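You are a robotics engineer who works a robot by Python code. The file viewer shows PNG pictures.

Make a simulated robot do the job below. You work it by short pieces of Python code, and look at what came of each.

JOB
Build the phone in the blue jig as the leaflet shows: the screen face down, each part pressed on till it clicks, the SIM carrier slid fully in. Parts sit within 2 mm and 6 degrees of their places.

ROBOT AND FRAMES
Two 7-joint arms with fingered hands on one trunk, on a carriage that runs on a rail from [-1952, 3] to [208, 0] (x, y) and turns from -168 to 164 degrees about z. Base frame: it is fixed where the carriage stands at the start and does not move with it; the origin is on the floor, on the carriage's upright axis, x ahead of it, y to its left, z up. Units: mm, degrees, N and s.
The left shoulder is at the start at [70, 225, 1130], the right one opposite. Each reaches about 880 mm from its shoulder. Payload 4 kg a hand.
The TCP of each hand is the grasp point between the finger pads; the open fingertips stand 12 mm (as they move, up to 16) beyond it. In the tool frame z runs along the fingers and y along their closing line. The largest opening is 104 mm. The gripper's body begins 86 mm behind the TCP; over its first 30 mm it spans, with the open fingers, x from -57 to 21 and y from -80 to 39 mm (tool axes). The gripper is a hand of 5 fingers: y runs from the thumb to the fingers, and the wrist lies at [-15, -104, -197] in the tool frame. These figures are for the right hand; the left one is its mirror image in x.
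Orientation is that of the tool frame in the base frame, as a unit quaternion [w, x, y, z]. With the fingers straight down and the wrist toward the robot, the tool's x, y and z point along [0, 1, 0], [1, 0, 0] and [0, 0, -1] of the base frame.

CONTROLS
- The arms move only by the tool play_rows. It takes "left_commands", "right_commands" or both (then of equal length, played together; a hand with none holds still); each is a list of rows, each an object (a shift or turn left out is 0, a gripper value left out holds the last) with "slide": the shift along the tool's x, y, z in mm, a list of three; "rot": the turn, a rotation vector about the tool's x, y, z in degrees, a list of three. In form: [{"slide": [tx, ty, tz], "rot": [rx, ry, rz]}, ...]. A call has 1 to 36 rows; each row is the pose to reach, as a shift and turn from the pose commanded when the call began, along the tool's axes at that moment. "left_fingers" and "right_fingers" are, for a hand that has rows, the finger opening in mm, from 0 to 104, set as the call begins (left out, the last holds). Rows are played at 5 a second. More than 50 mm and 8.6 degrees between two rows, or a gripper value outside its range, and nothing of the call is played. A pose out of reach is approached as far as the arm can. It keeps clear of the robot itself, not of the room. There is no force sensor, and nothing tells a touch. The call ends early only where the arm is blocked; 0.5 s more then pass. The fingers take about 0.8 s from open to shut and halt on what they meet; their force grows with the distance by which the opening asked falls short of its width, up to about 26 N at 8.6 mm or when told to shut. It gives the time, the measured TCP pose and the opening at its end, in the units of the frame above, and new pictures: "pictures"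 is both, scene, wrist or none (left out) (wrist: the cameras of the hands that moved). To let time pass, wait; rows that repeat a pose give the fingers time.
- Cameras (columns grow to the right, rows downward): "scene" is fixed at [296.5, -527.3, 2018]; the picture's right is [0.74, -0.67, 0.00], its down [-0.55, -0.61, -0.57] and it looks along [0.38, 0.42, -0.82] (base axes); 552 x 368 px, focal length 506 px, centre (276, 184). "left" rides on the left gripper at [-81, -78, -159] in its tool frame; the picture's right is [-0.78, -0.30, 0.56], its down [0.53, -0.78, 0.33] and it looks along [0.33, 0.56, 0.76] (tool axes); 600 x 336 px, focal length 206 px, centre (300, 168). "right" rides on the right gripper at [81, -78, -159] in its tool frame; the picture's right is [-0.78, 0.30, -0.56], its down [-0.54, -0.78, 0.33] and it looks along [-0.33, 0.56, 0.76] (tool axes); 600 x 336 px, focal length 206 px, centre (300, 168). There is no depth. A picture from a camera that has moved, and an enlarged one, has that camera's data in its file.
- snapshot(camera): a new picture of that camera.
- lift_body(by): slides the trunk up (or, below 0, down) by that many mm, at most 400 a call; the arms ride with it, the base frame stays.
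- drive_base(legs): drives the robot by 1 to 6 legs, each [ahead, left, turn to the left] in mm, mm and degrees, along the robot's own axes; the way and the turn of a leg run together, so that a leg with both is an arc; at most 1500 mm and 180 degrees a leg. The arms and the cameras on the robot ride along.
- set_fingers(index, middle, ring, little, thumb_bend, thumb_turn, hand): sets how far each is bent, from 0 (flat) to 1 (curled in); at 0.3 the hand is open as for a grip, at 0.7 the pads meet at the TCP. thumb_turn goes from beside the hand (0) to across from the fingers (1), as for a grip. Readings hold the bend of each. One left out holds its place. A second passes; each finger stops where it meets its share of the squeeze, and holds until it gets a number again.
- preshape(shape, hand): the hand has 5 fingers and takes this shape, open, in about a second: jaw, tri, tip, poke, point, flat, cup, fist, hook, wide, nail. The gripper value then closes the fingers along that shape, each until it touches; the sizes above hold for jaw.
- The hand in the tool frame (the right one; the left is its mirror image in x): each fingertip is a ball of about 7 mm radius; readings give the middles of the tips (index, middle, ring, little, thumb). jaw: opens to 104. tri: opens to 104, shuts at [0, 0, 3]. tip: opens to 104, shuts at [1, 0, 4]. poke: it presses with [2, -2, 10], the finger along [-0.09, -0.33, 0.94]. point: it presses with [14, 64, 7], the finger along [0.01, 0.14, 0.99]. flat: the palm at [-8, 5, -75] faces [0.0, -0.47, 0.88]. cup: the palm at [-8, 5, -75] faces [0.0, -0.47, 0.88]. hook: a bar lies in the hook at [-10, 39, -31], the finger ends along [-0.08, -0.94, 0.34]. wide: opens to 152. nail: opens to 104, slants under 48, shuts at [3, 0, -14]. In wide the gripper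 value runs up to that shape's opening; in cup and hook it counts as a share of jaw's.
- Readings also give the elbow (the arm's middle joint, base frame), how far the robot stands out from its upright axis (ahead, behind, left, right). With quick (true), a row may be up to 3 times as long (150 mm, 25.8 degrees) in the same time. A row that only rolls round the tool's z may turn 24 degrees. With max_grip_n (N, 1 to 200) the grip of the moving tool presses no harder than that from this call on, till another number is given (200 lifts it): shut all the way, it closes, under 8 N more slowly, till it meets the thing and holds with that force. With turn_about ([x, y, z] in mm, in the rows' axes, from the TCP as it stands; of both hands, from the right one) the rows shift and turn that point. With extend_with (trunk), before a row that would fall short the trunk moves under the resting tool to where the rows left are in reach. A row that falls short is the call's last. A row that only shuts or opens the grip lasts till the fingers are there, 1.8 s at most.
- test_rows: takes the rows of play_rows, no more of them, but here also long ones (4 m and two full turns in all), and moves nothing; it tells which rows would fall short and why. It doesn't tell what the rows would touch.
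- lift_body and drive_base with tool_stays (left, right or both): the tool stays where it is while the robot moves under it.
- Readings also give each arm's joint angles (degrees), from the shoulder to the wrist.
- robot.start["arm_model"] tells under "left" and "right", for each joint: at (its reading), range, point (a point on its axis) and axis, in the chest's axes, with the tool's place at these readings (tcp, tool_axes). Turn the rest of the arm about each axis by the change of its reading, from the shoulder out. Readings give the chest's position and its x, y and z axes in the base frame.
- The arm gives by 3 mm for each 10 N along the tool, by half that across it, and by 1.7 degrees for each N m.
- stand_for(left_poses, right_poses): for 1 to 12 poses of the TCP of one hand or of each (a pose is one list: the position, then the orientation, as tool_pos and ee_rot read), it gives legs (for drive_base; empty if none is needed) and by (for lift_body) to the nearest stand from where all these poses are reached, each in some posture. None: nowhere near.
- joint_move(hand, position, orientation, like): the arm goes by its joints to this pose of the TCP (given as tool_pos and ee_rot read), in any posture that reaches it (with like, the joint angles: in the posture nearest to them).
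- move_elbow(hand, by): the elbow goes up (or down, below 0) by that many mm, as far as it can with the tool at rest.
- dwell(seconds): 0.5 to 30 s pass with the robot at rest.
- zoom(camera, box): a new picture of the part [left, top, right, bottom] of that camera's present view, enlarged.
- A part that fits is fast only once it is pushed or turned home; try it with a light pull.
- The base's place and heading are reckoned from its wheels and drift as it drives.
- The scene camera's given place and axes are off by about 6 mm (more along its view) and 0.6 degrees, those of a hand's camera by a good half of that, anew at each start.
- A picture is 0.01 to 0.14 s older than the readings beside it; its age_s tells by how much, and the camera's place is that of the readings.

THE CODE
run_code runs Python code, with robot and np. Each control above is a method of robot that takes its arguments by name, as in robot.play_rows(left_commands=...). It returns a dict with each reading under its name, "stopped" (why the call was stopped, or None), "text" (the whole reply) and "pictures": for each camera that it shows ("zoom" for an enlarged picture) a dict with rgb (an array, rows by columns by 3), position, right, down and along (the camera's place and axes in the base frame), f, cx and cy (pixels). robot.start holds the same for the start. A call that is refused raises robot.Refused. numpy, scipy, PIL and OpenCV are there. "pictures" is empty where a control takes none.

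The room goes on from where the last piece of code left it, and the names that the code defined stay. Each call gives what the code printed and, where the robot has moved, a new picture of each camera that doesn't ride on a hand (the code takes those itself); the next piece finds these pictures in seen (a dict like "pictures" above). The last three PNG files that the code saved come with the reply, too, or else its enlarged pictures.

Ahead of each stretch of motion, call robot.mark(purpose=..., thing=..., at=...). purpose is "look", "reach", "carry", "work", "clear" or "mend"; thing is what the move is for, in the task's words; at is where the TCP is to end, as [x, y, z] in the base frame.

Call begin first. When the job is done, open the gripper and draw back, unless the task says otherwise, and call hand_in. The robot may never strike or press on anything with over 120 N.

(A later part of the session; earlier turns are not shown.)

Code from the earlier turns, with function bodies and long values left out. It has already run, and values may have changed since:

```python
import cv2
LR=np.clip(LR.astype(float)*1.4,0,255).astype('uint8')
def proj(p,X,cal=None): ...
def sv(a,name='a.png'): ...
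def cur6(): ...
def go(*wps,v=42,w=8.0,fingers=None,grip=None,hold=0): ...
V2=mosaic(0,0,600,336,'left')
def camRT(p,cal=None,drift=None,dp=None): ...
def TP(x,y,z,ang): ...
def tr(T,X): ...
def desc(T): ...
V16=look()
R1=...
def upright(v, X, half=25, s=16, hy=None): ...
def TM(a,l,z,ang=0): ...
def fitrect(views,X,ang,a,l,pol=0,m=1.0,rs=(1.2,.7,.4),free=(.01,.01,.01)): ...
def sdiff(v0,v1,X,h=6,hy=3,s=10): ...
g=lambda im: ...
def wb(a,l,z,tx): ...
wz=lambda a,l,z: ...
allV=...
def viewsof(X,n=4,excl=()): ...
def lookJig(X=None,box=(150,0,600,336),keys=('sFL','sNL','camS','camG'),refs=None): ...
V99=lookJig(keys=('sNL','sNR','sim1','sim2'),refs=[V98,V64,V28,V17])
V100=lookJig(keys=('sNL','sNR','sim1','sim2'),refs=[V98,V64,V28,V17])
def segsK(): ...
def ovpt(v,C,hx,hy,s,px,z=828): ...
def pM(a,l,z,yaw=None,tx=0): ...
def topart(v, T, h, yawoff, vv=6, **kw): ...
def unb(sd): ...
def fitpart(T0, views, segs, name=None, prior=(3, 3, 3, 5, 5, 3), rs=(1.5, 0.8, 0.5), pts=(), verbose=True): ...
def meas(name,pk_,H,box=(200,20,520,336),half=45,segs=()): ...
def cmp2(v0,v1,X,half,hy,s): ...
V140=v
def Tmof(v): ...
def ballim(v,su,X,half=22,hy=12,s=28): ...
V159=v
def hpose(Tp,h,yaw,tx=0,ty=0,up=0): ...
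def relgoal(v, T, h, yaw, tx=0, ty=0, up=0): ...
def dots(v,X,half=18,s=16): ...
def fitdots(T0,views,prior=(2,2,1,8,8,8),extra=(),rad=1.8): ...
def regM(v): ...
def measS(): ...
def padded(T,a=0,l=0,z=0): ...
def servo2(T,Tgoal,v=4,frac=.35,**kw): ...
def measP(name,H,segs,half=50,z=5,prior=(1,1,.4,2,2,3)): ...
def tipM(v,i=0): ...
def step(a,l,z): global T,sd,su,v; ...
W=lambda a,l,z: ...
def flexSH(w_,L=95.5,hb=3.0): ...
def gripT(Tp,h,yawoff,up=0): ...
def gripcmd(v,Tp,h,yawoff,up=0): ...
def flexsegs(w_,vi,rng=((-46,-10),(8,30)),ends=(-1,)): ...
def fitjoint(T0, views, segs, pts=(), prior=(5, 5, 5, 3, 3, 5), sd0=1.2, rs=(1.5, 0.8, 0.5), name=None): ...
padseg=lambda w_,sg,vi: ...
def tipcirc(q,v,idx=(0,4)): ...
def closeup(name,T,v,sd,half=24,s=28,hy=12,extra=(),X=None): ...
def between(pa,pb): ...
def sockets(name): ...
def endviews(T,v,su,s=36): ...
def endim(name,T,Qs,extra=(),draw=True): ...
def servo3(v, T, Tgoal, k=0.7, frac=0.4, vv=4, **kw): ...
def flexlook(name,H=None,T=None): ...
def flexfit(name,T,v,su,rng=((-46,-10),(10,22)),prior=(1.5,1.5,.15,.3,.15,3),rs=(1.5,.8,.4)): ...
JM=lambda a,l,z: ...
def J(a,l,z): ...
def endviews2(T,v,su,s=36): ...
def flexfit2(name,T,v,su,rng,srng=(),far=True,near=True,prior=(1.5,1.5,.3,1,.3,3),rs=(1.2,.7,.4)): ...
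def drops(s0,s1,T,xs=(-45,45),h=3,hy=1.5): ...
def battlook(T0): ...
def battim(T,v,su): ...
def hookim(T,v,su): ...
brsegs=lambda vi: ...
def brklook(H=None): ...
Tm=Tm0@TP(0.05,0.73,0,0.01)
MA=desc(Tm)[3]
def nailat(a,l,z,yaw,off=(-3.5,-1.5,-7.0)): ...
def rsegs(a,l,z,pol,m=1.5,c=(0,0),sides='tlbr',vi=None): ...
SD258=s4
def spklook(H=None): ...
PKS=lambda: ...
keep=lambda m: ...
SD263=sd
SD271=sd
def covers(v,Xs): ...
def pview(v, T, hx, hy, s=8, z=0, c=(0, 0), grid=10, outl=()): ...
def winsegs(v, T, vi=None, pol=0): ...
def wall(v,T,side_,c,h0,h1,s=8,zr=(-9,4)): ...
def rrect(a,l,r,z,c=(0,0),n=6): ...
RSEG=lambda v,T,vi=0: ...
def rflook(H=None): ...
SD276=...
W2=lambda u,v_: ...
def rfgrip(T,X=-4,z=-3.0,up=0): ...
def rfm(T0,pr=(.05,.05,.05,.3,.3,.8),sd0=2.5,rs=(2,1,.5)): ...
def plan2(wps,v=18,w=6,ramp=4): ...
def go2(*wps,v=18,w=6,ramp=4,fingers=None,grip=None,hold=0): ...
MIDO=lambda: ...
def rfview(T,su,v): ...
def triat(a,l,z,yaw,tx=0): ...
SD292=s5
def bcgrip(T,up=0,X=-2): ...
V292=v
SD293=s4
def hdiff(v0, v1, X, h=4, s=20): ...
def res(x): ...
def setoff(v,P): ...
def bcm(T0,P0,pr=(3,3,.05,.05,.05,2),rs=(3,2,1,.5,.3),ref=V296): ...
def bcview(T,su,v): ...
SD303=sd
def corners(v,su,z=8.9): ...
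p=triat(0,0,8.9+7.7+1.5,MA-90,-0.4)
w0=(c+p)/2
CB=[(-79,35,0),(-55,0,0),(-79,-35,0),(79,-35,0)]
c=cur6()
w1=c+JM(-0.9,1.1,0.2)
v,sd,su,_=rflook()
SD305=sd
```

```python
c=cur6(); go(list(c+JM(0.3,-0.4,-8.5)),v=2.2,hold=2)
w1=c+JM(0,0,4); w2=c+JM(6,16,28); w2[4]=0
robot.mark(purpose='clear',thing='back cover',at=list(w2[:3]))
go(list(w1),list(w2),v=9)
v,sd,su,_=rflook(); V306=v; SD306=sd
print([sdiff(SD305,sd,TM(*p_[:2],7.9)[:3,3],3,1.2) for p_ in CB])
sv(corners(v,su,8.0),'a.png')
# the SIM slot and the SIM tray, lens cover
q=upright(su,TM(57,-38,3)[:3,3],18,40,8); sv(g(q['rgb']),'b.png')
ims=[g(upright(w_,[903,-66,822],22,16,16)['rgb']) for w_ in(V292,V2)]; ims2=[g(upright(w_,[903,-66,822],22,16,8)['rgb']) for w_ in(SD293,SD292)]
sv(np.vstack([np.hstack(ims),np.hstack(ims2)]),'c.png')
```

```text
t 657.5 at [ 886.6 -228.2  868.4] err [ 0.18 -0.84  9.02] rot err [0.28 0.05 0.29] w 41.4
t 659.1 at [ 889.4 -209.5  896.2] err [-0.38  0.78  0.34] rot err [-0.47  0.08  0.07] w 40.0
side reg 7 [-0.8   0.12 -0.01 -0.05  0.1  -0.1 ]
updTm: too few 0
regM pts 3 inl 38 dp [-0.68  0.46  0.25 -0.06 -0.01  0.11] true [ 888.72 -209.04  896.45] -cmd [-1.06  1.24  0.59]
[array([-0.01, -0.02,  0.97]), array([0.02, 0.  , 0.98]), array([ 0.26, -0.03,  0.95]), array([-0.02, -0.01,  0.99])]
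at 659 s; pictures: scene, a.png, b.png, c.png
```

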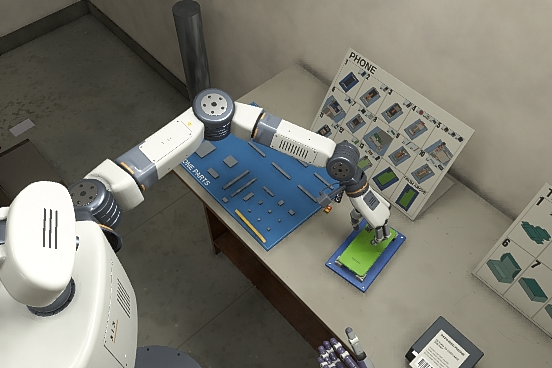

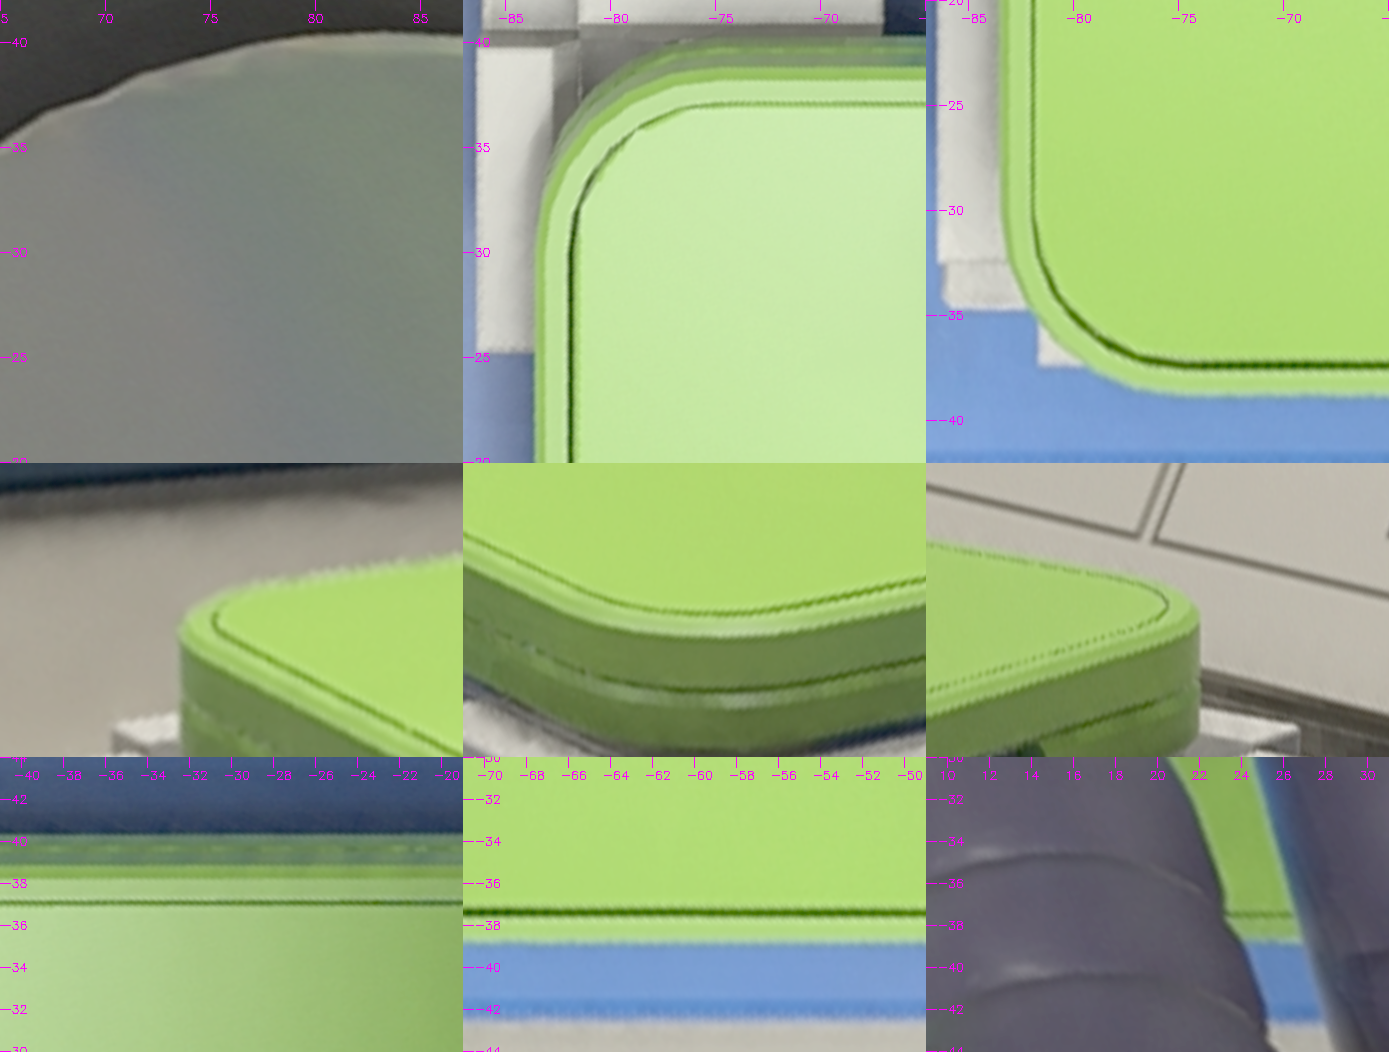

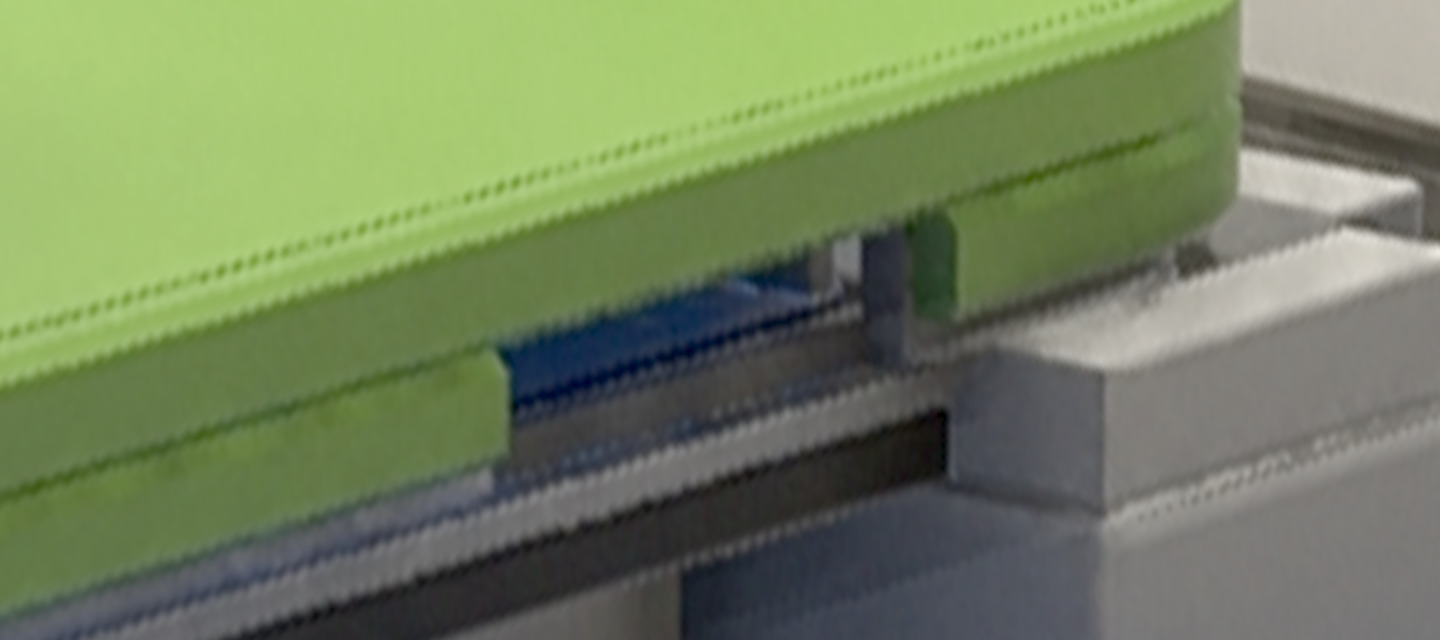

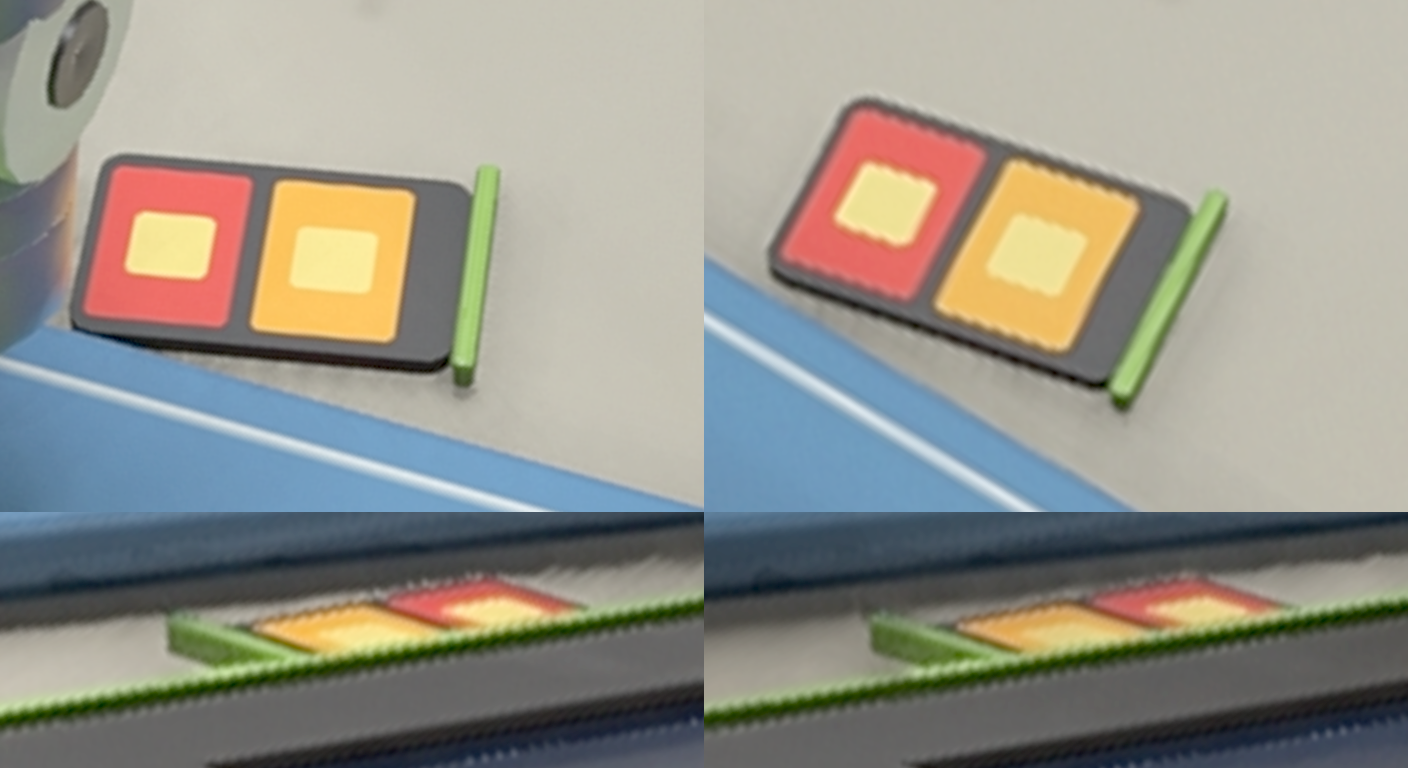

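```python
for k,v_ in list(globals().items()):
    if isinstance(v_,dict) and 'rgb' in v_ and 'cam' in v_ and k[0]=='V' and k[1:].isdigit() and k not in allV: allV[k]=v_
sv(np.hstack([cv2.resize(LR[1170:1660,950:1410],None,fx=1.6,fy=1.6,interpolation=cv2.INTER_CUBIC),cv2.resize(LR[1170:1660,1880:2340],None,fx=1.6,fy=1.6,interpolation=cv2.INTER_CUBIC)]),'a.png')
Xsim=np.array([903,-64,822.]); ks=viewsof(Xsim,14); print([(k,camRT(allV[k])[1].round().tolist()) for k in ks])
ims=[cv2.putText(g(upright(allV[k],Xsim,20,9,14)['rgb']),k,(5,20),0,.6,(255,0,255),1) for k in ks[:12]]
ims2=[cv2.putText(g(upright(w_,Xsim,20,9,14)['rgb']),n,(5,20),0,.6,(255,0,255),1) for n,w_ in(('R1',R1),('SD258',SD258),('SD263',SD263),('SD271',SD271))]
ims+=ims2; sv(np.vstack([np.hstack(ims[i:i+4]) for i in range(0,16,4)]),'b.png')
q=upright(SD271,TM(57,-35,2)[:3,3],16,44,7); sv(np.vstack([g(q['rgb']),g(upright(SD276,TM(57,-35,2)[:3,3],16,44,7)['rgb'])]),'c.png')
```

```text
[('V48', [591.0, -76.0, 812.0]), ('V278', [928.0, -55.0, 1002.0]), ('V277', [930.0, -57.0, 1014.0]), ('V99', [845.0, -33.0, 968.0]), ('V100', [843.0, -33.0, 970.0]), ('V98', [843.0, -33.0, 977.0]), ('V101', [842.0, -34.0, 979.0]), ('V92', [946.0, -207.0, 969.0]), ('V93', [946.0, -207.0, 979.0]), ('V91', [947.0, -208.0, 978.0]), ('V29', [790.0, -144.0, 973.0]), ('V65', [766.0, -11.0, 984.0]), ('V66', [766.0, -11.0, 983.0]), ('V30', [789.0, -145.0, 993.0])]
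at 659 s; pictures: a.png, b.png, c.png
```

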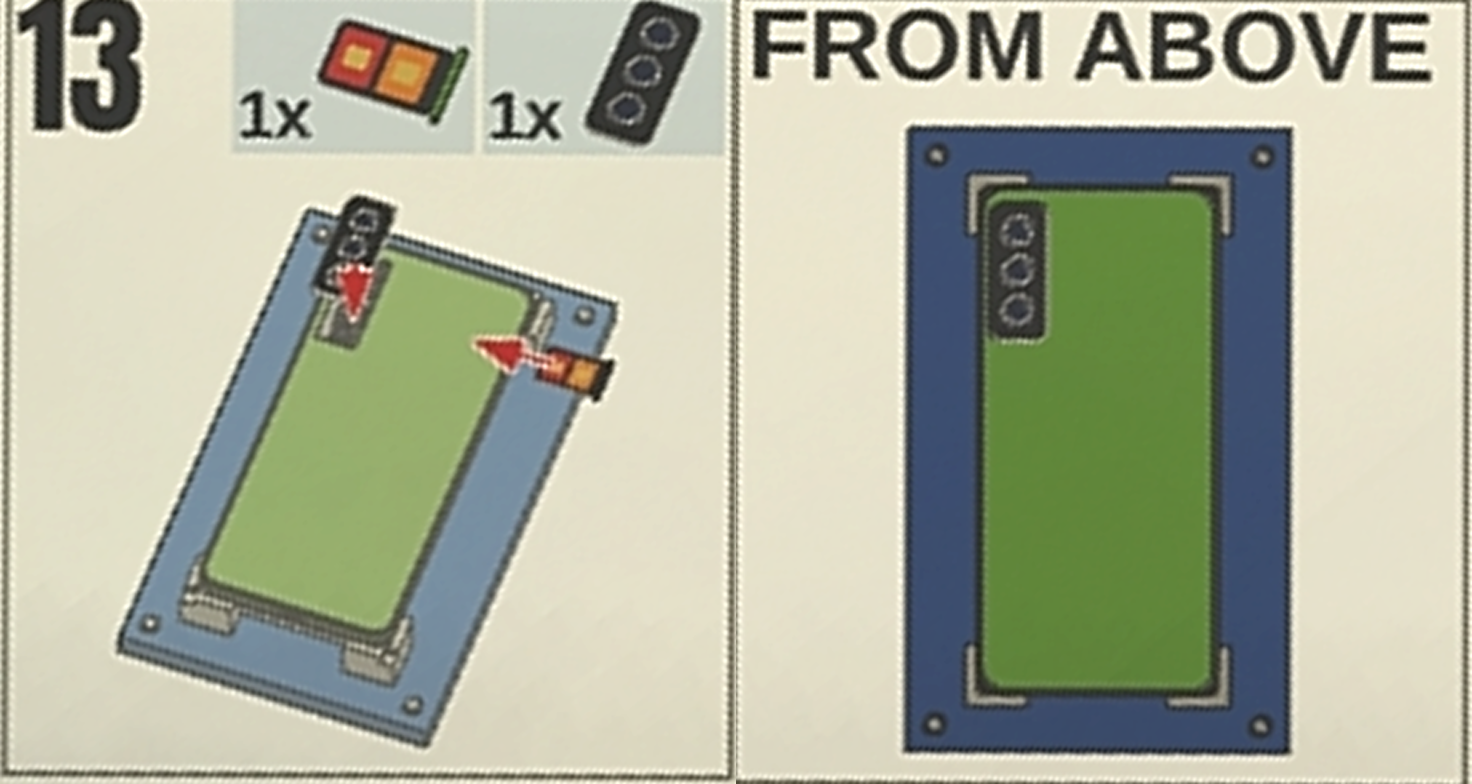

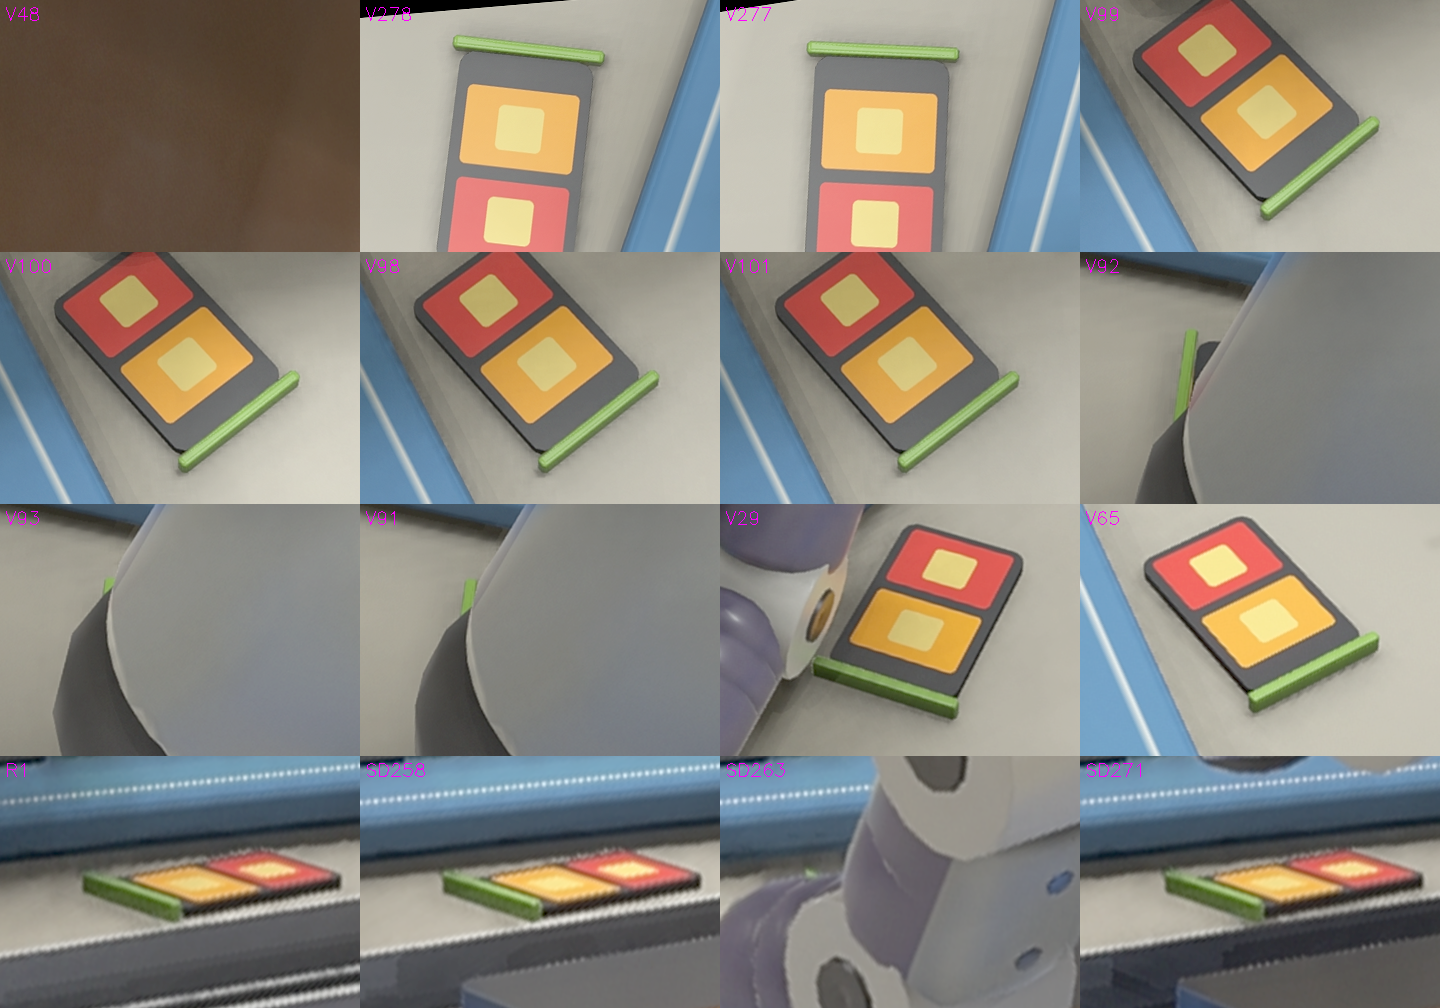

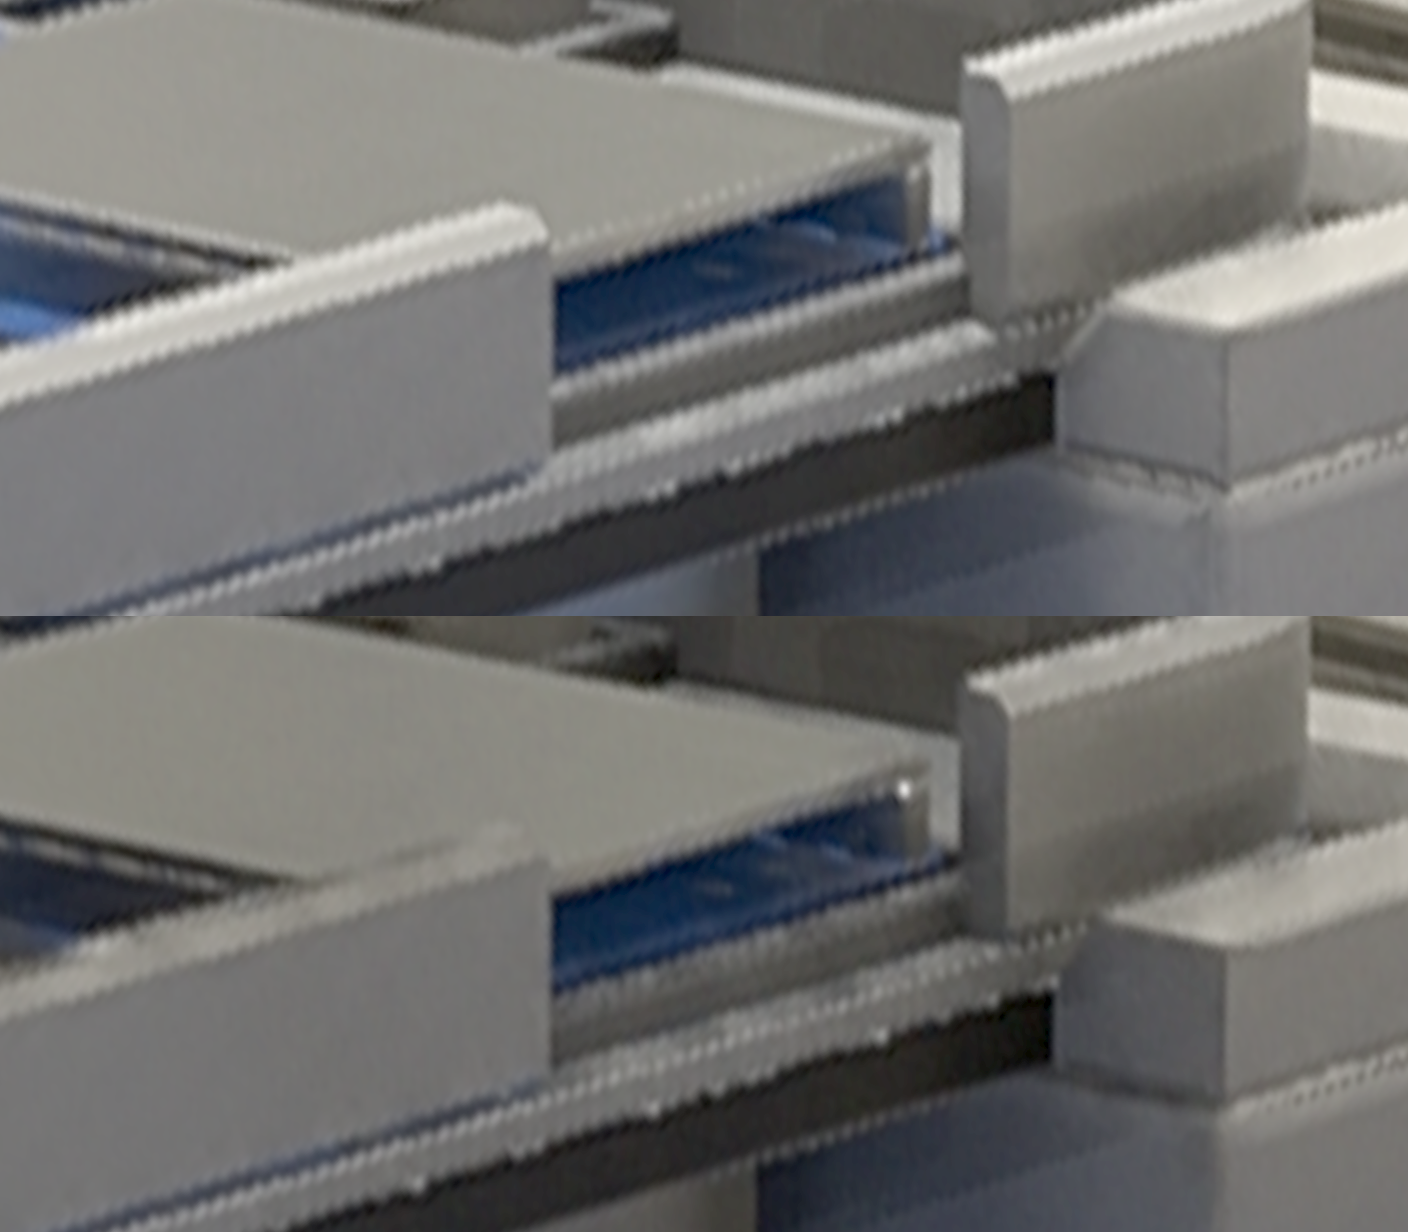

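```python
Tsim=TP(903,-66,821.9,10)
def ringfit(w_,T,a,l,c,pol=0):
    X=tr(T,[*c,0]); return fitrect([w_],X,desc(T)[3],a,l,pol,m=1.0,rs=(1.5,.8,.5,.3),free=(2,2,.01))
sv(np.hstack([pview(V99,Tsim,18,12,20,grid=2),pview(V100,Tsim,18,12,20,grid=2)]),'a.png')
Xc_=TM(57.5,-24,3.9)[:3,3]; ks=[k for k in viewsof(Xc_,200) if k[0]=='V' and 135<int(k[1:])<277]
print([(k,tr(np.linalg.inv(Tm),camRT(allV[k])[1]).round().tolist()) for k in ks[:24]])
ims=[cv2.putText(pview(allV[k],Tm,15,17,8,z=3.9,c=(57.5,-25),grid=5),k,(100,40),0,.6,(255,0,0),1) for k in ks[:24]]
sv(np.vstack([np.hstack(ims[i:i+6]) for i in range(0,24,6)]),'b.png')
```

```text
[('V136', [-25.0, -84.0, 156.0]), ('V139', [-29.0, -87.0, 165.0]), ('V138', [-29.0, -87.0, 172.0]), ('V137', [-30.0, -87.0, 181.0]), ('V140', [-29.0, -87.0, 190.0]), ('V253', [-27.0, 66.0, 164.0]), ('V252', [-29.0, 64.0, 165.0]), ('V165', [-7.0, 82.0, 160.0]), ('V164', [-3.0, 81.0, 169.0]), ('V167', [-8.0, 83.0, 158.0]), ('V166', [-8.0, 83.0, 158.0]), ('V155', [-43.0, -100.0, 167.0]), ('V156', [-48.0, -101.0, 166.0]), ('V169', [-22.0, 82.0, 166.0]), ('V255', [-52.0, 58.0, 158.0]), ('V157', [-51.0, -100.0, 166.0]), ('V254', [-50.0, 61.0, 157.0]), ('V154', [-47.0, -99.0, 188.0]), ('V168', [-25.0, 82.0, 171.0]), ('V158', [-54.0, -101.0, 167.0]), ('V256', [-52.0, 64.0, 150.0]), ('V159', [-49.0, -98.0, 192.0]), ('V251', [-54.0, 63.0, 160.0]), ('V276', [-46.0, 71.0, 174.0])]
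at 659 s; pictures: a.png, b.png
```

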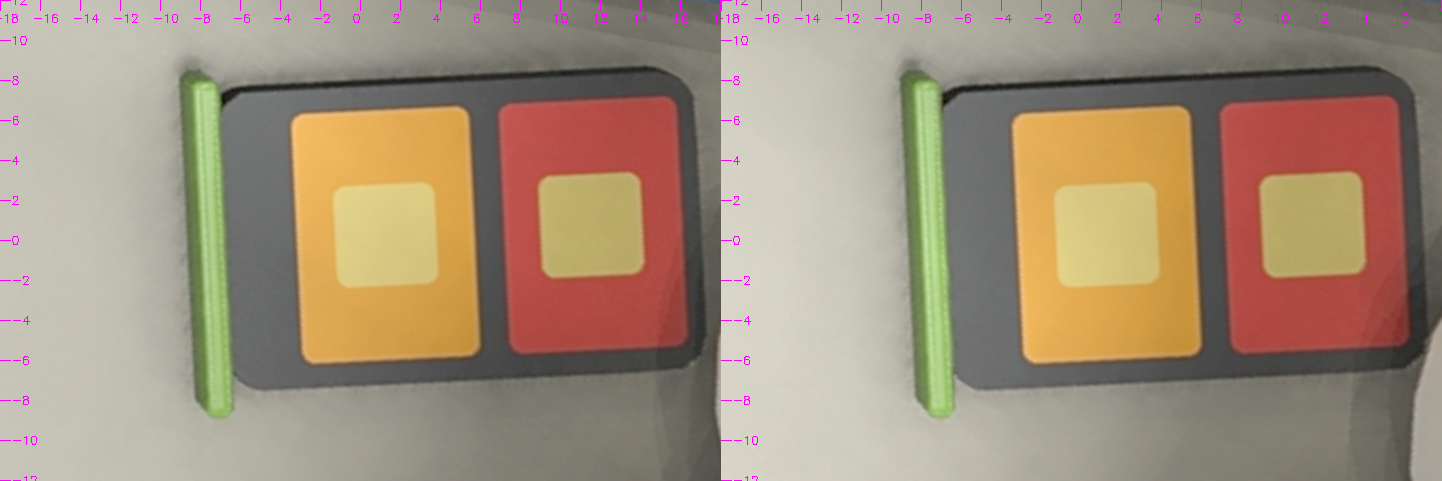

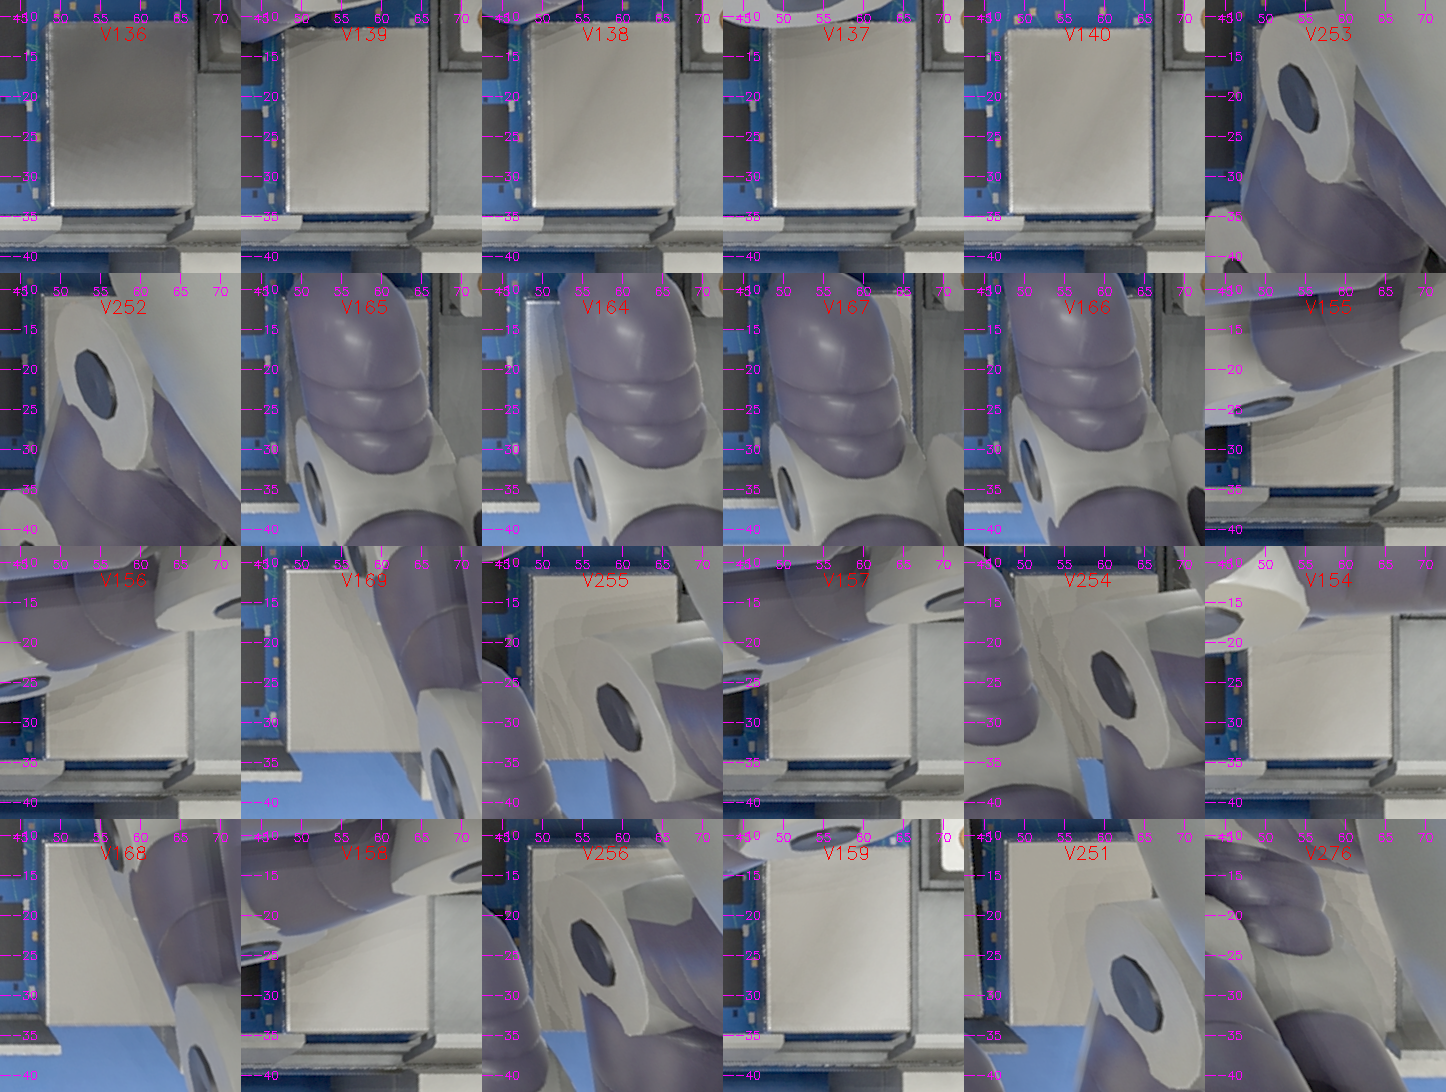

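```python
a=[pview(w_,Tm,13,5,44,z=z,c=(57.5,-36),grid=1) for w_,z in((V140,3.9),(V159,3.9))]
def wall2(v,c,h0,h1,s=44,zr=(-2,8)):
    u=np.arange(h0*s,h1*s+1)/s; z=np.arange(zr[1]*s,zr[0]*s-1,-1)/s; U,Z=np.meshgrid(u,z)
    uv=proj(v,tr(Tm,np.stack([U,0*U+c,Z],-1))).astype(np.float32); im=g(cv2.remap(v['rgb'],uv[...,0],uv[...,1],cv2.INTER_CUBIC))
    for zz in range(zr[0],zr[1]+1): y=int((zr[1]-zz)*s); cv2.line(im,(0,y),(14,y),(255,0,255),1); cv2.line(im,(im.shape[1]-14,y),(im.shape[1],y),(255,0,255),1); cv2.putText(im,str(zz),(16,y+4),0,.4,(255,0,255),1)
    for x in range(int(np.ceil(h0)),int(h1)+1): cv2.putText(im,str(x),(int((x-h0)*s)-8,22),0,.4,(255,0,255),1); cv2.line(im,(int((x-h0)*s),0),(int((x-h0)*s),10),(255,0,255),1)
    return im
sv(np.vstack(a+[wall2(V140,-34.3,44.5,70.5)]),'a.png')
sv(np.vstack([wall2(unb(SD276),-34.3,44.5,70.5),wall2(unb(SD306),-34.3,44.5,70.5),wall2(unb(SD306),-38.8,44.5,70.5)]),'b.png')
```

```text
at 659 s; pictures: a.png, b.png
```

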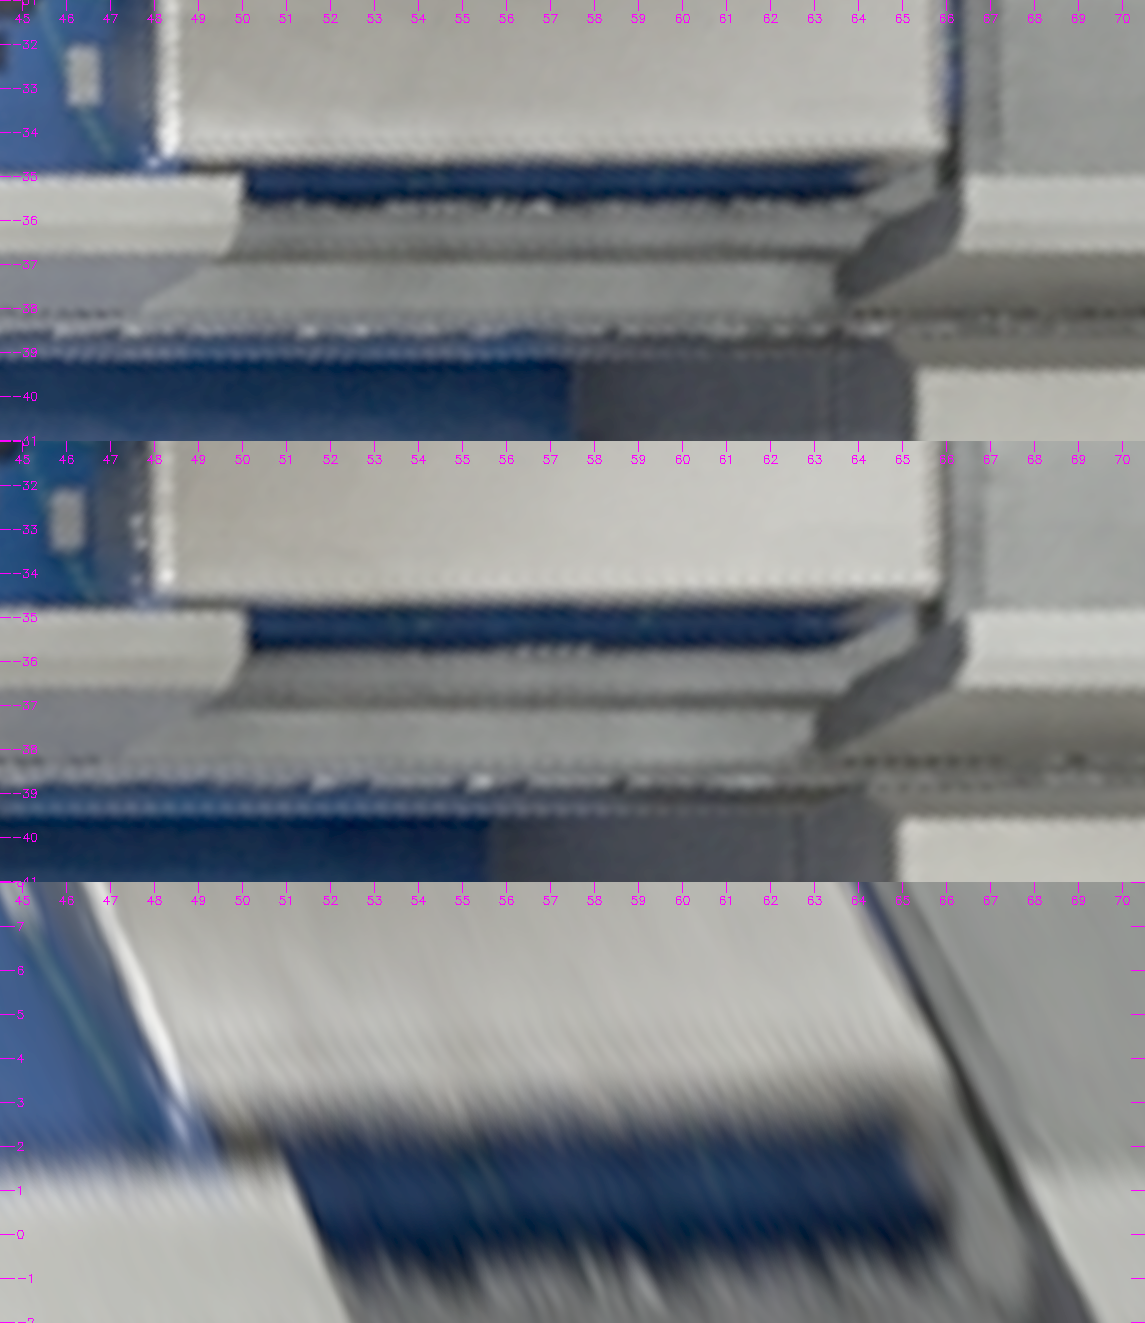

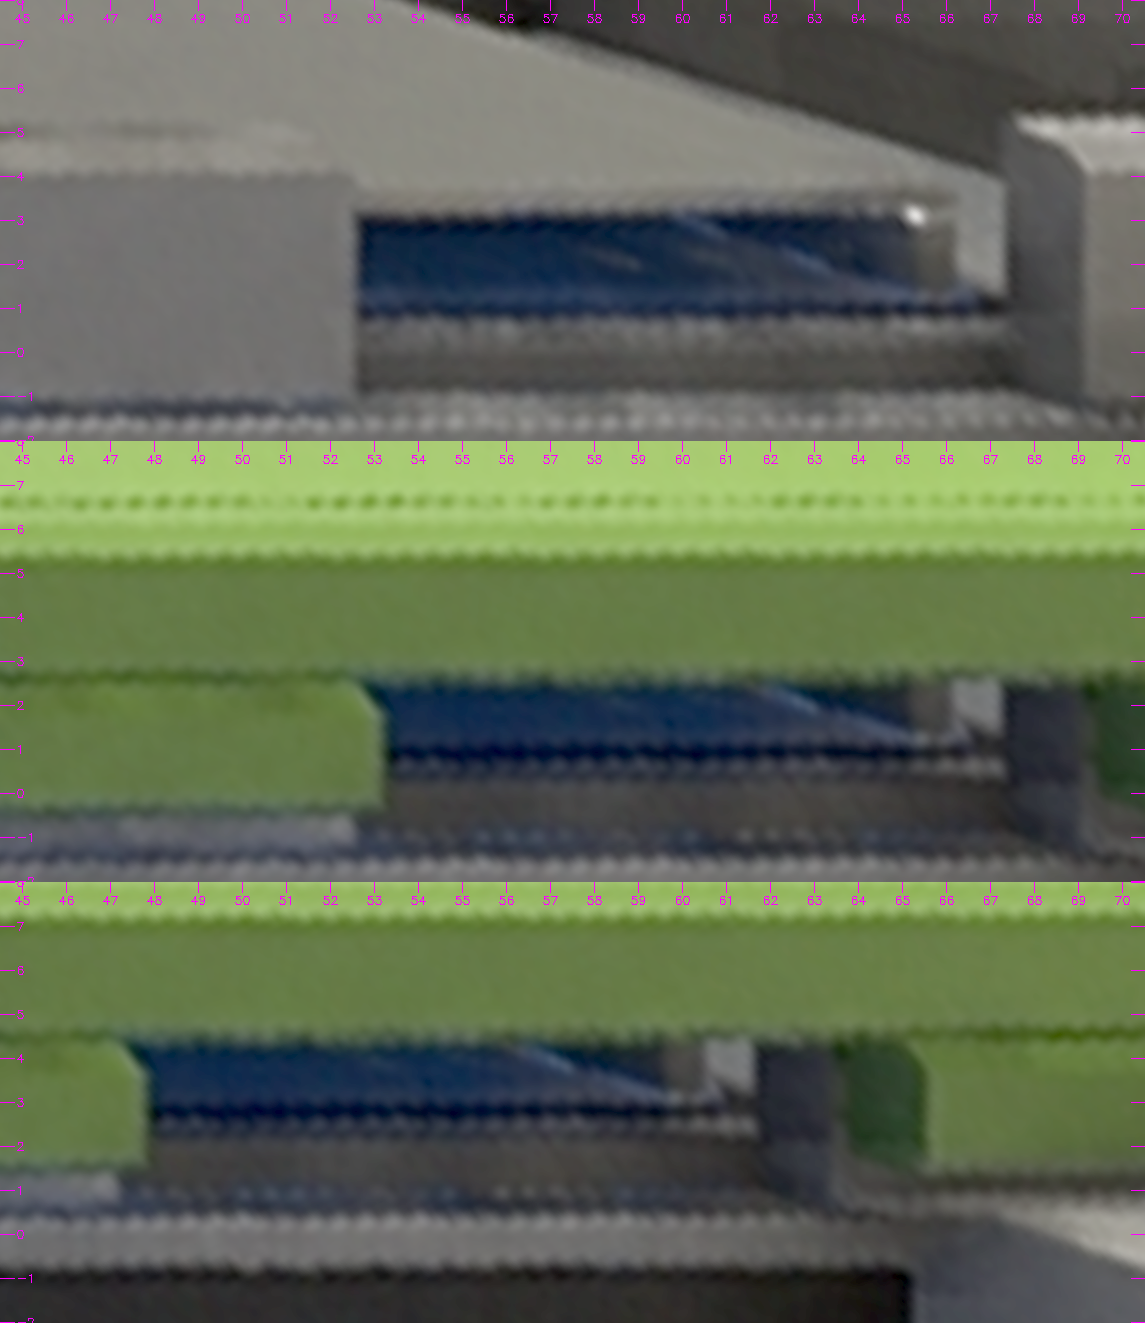

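```python
Xl=np.array([959,-54,828.]); ks=viewsof(Xl,16,excl=('V48',)); print([(k,camRT(allV[k])[1].round().tolist()) for k in ks])
ims=[cv2.putText(g(upright(allV[k],Xl,28,6.4,22)['rgb']),k,(5,20),0,.6,(255,0,255),1) for k in ks[:12]+['V16','V2','V193']]
ims.append(g(upright(SD292,Xl,28,6.4,22)['rgb']))
sv(np.vstack([np.hstack(ims[i:i+4]) for i in range(0,16,4)]),'a.png')
sv(np.vstack([g(upright(V16,Xl,30,24,10)['rgb']),g(upright(SD271,Xl,30,24,17)['rgb'])]),'b.png')
```

```text
[('V274', [923.0, -15.0, 998.0]), ('V273', [922.0, -16.0, 997.0]), ('V280', [935.0, -21.0, 997.0]), ('V281', [936.0, -20.0, 998.0]), ('V272', [924.0, -16.0, 1009.0]), ('V279', [935.0, -21.0, 1003.0]), ('V275', [924.0, -15.0, 1011.0]), ('V282', [932.0, -21.0, 1007.0]), ('V278', [928.0, -55.0, 1002.0]), ('V277', [930.0, -57.0, 1014.0]), ('V99', [845.0, -33.0, 968.0]), ('V100', [843.0, -33.0, 970.0]), ('V98', [843.0, -33.0, 977.0]), ('V101', [842.0, -34.0, 979.0]), ('V92', [946.0, -207.0, 969.0]), ('V93', [946.0, -207.0, 979.0])]
at 659 s; pictures: a.png, b.png
```

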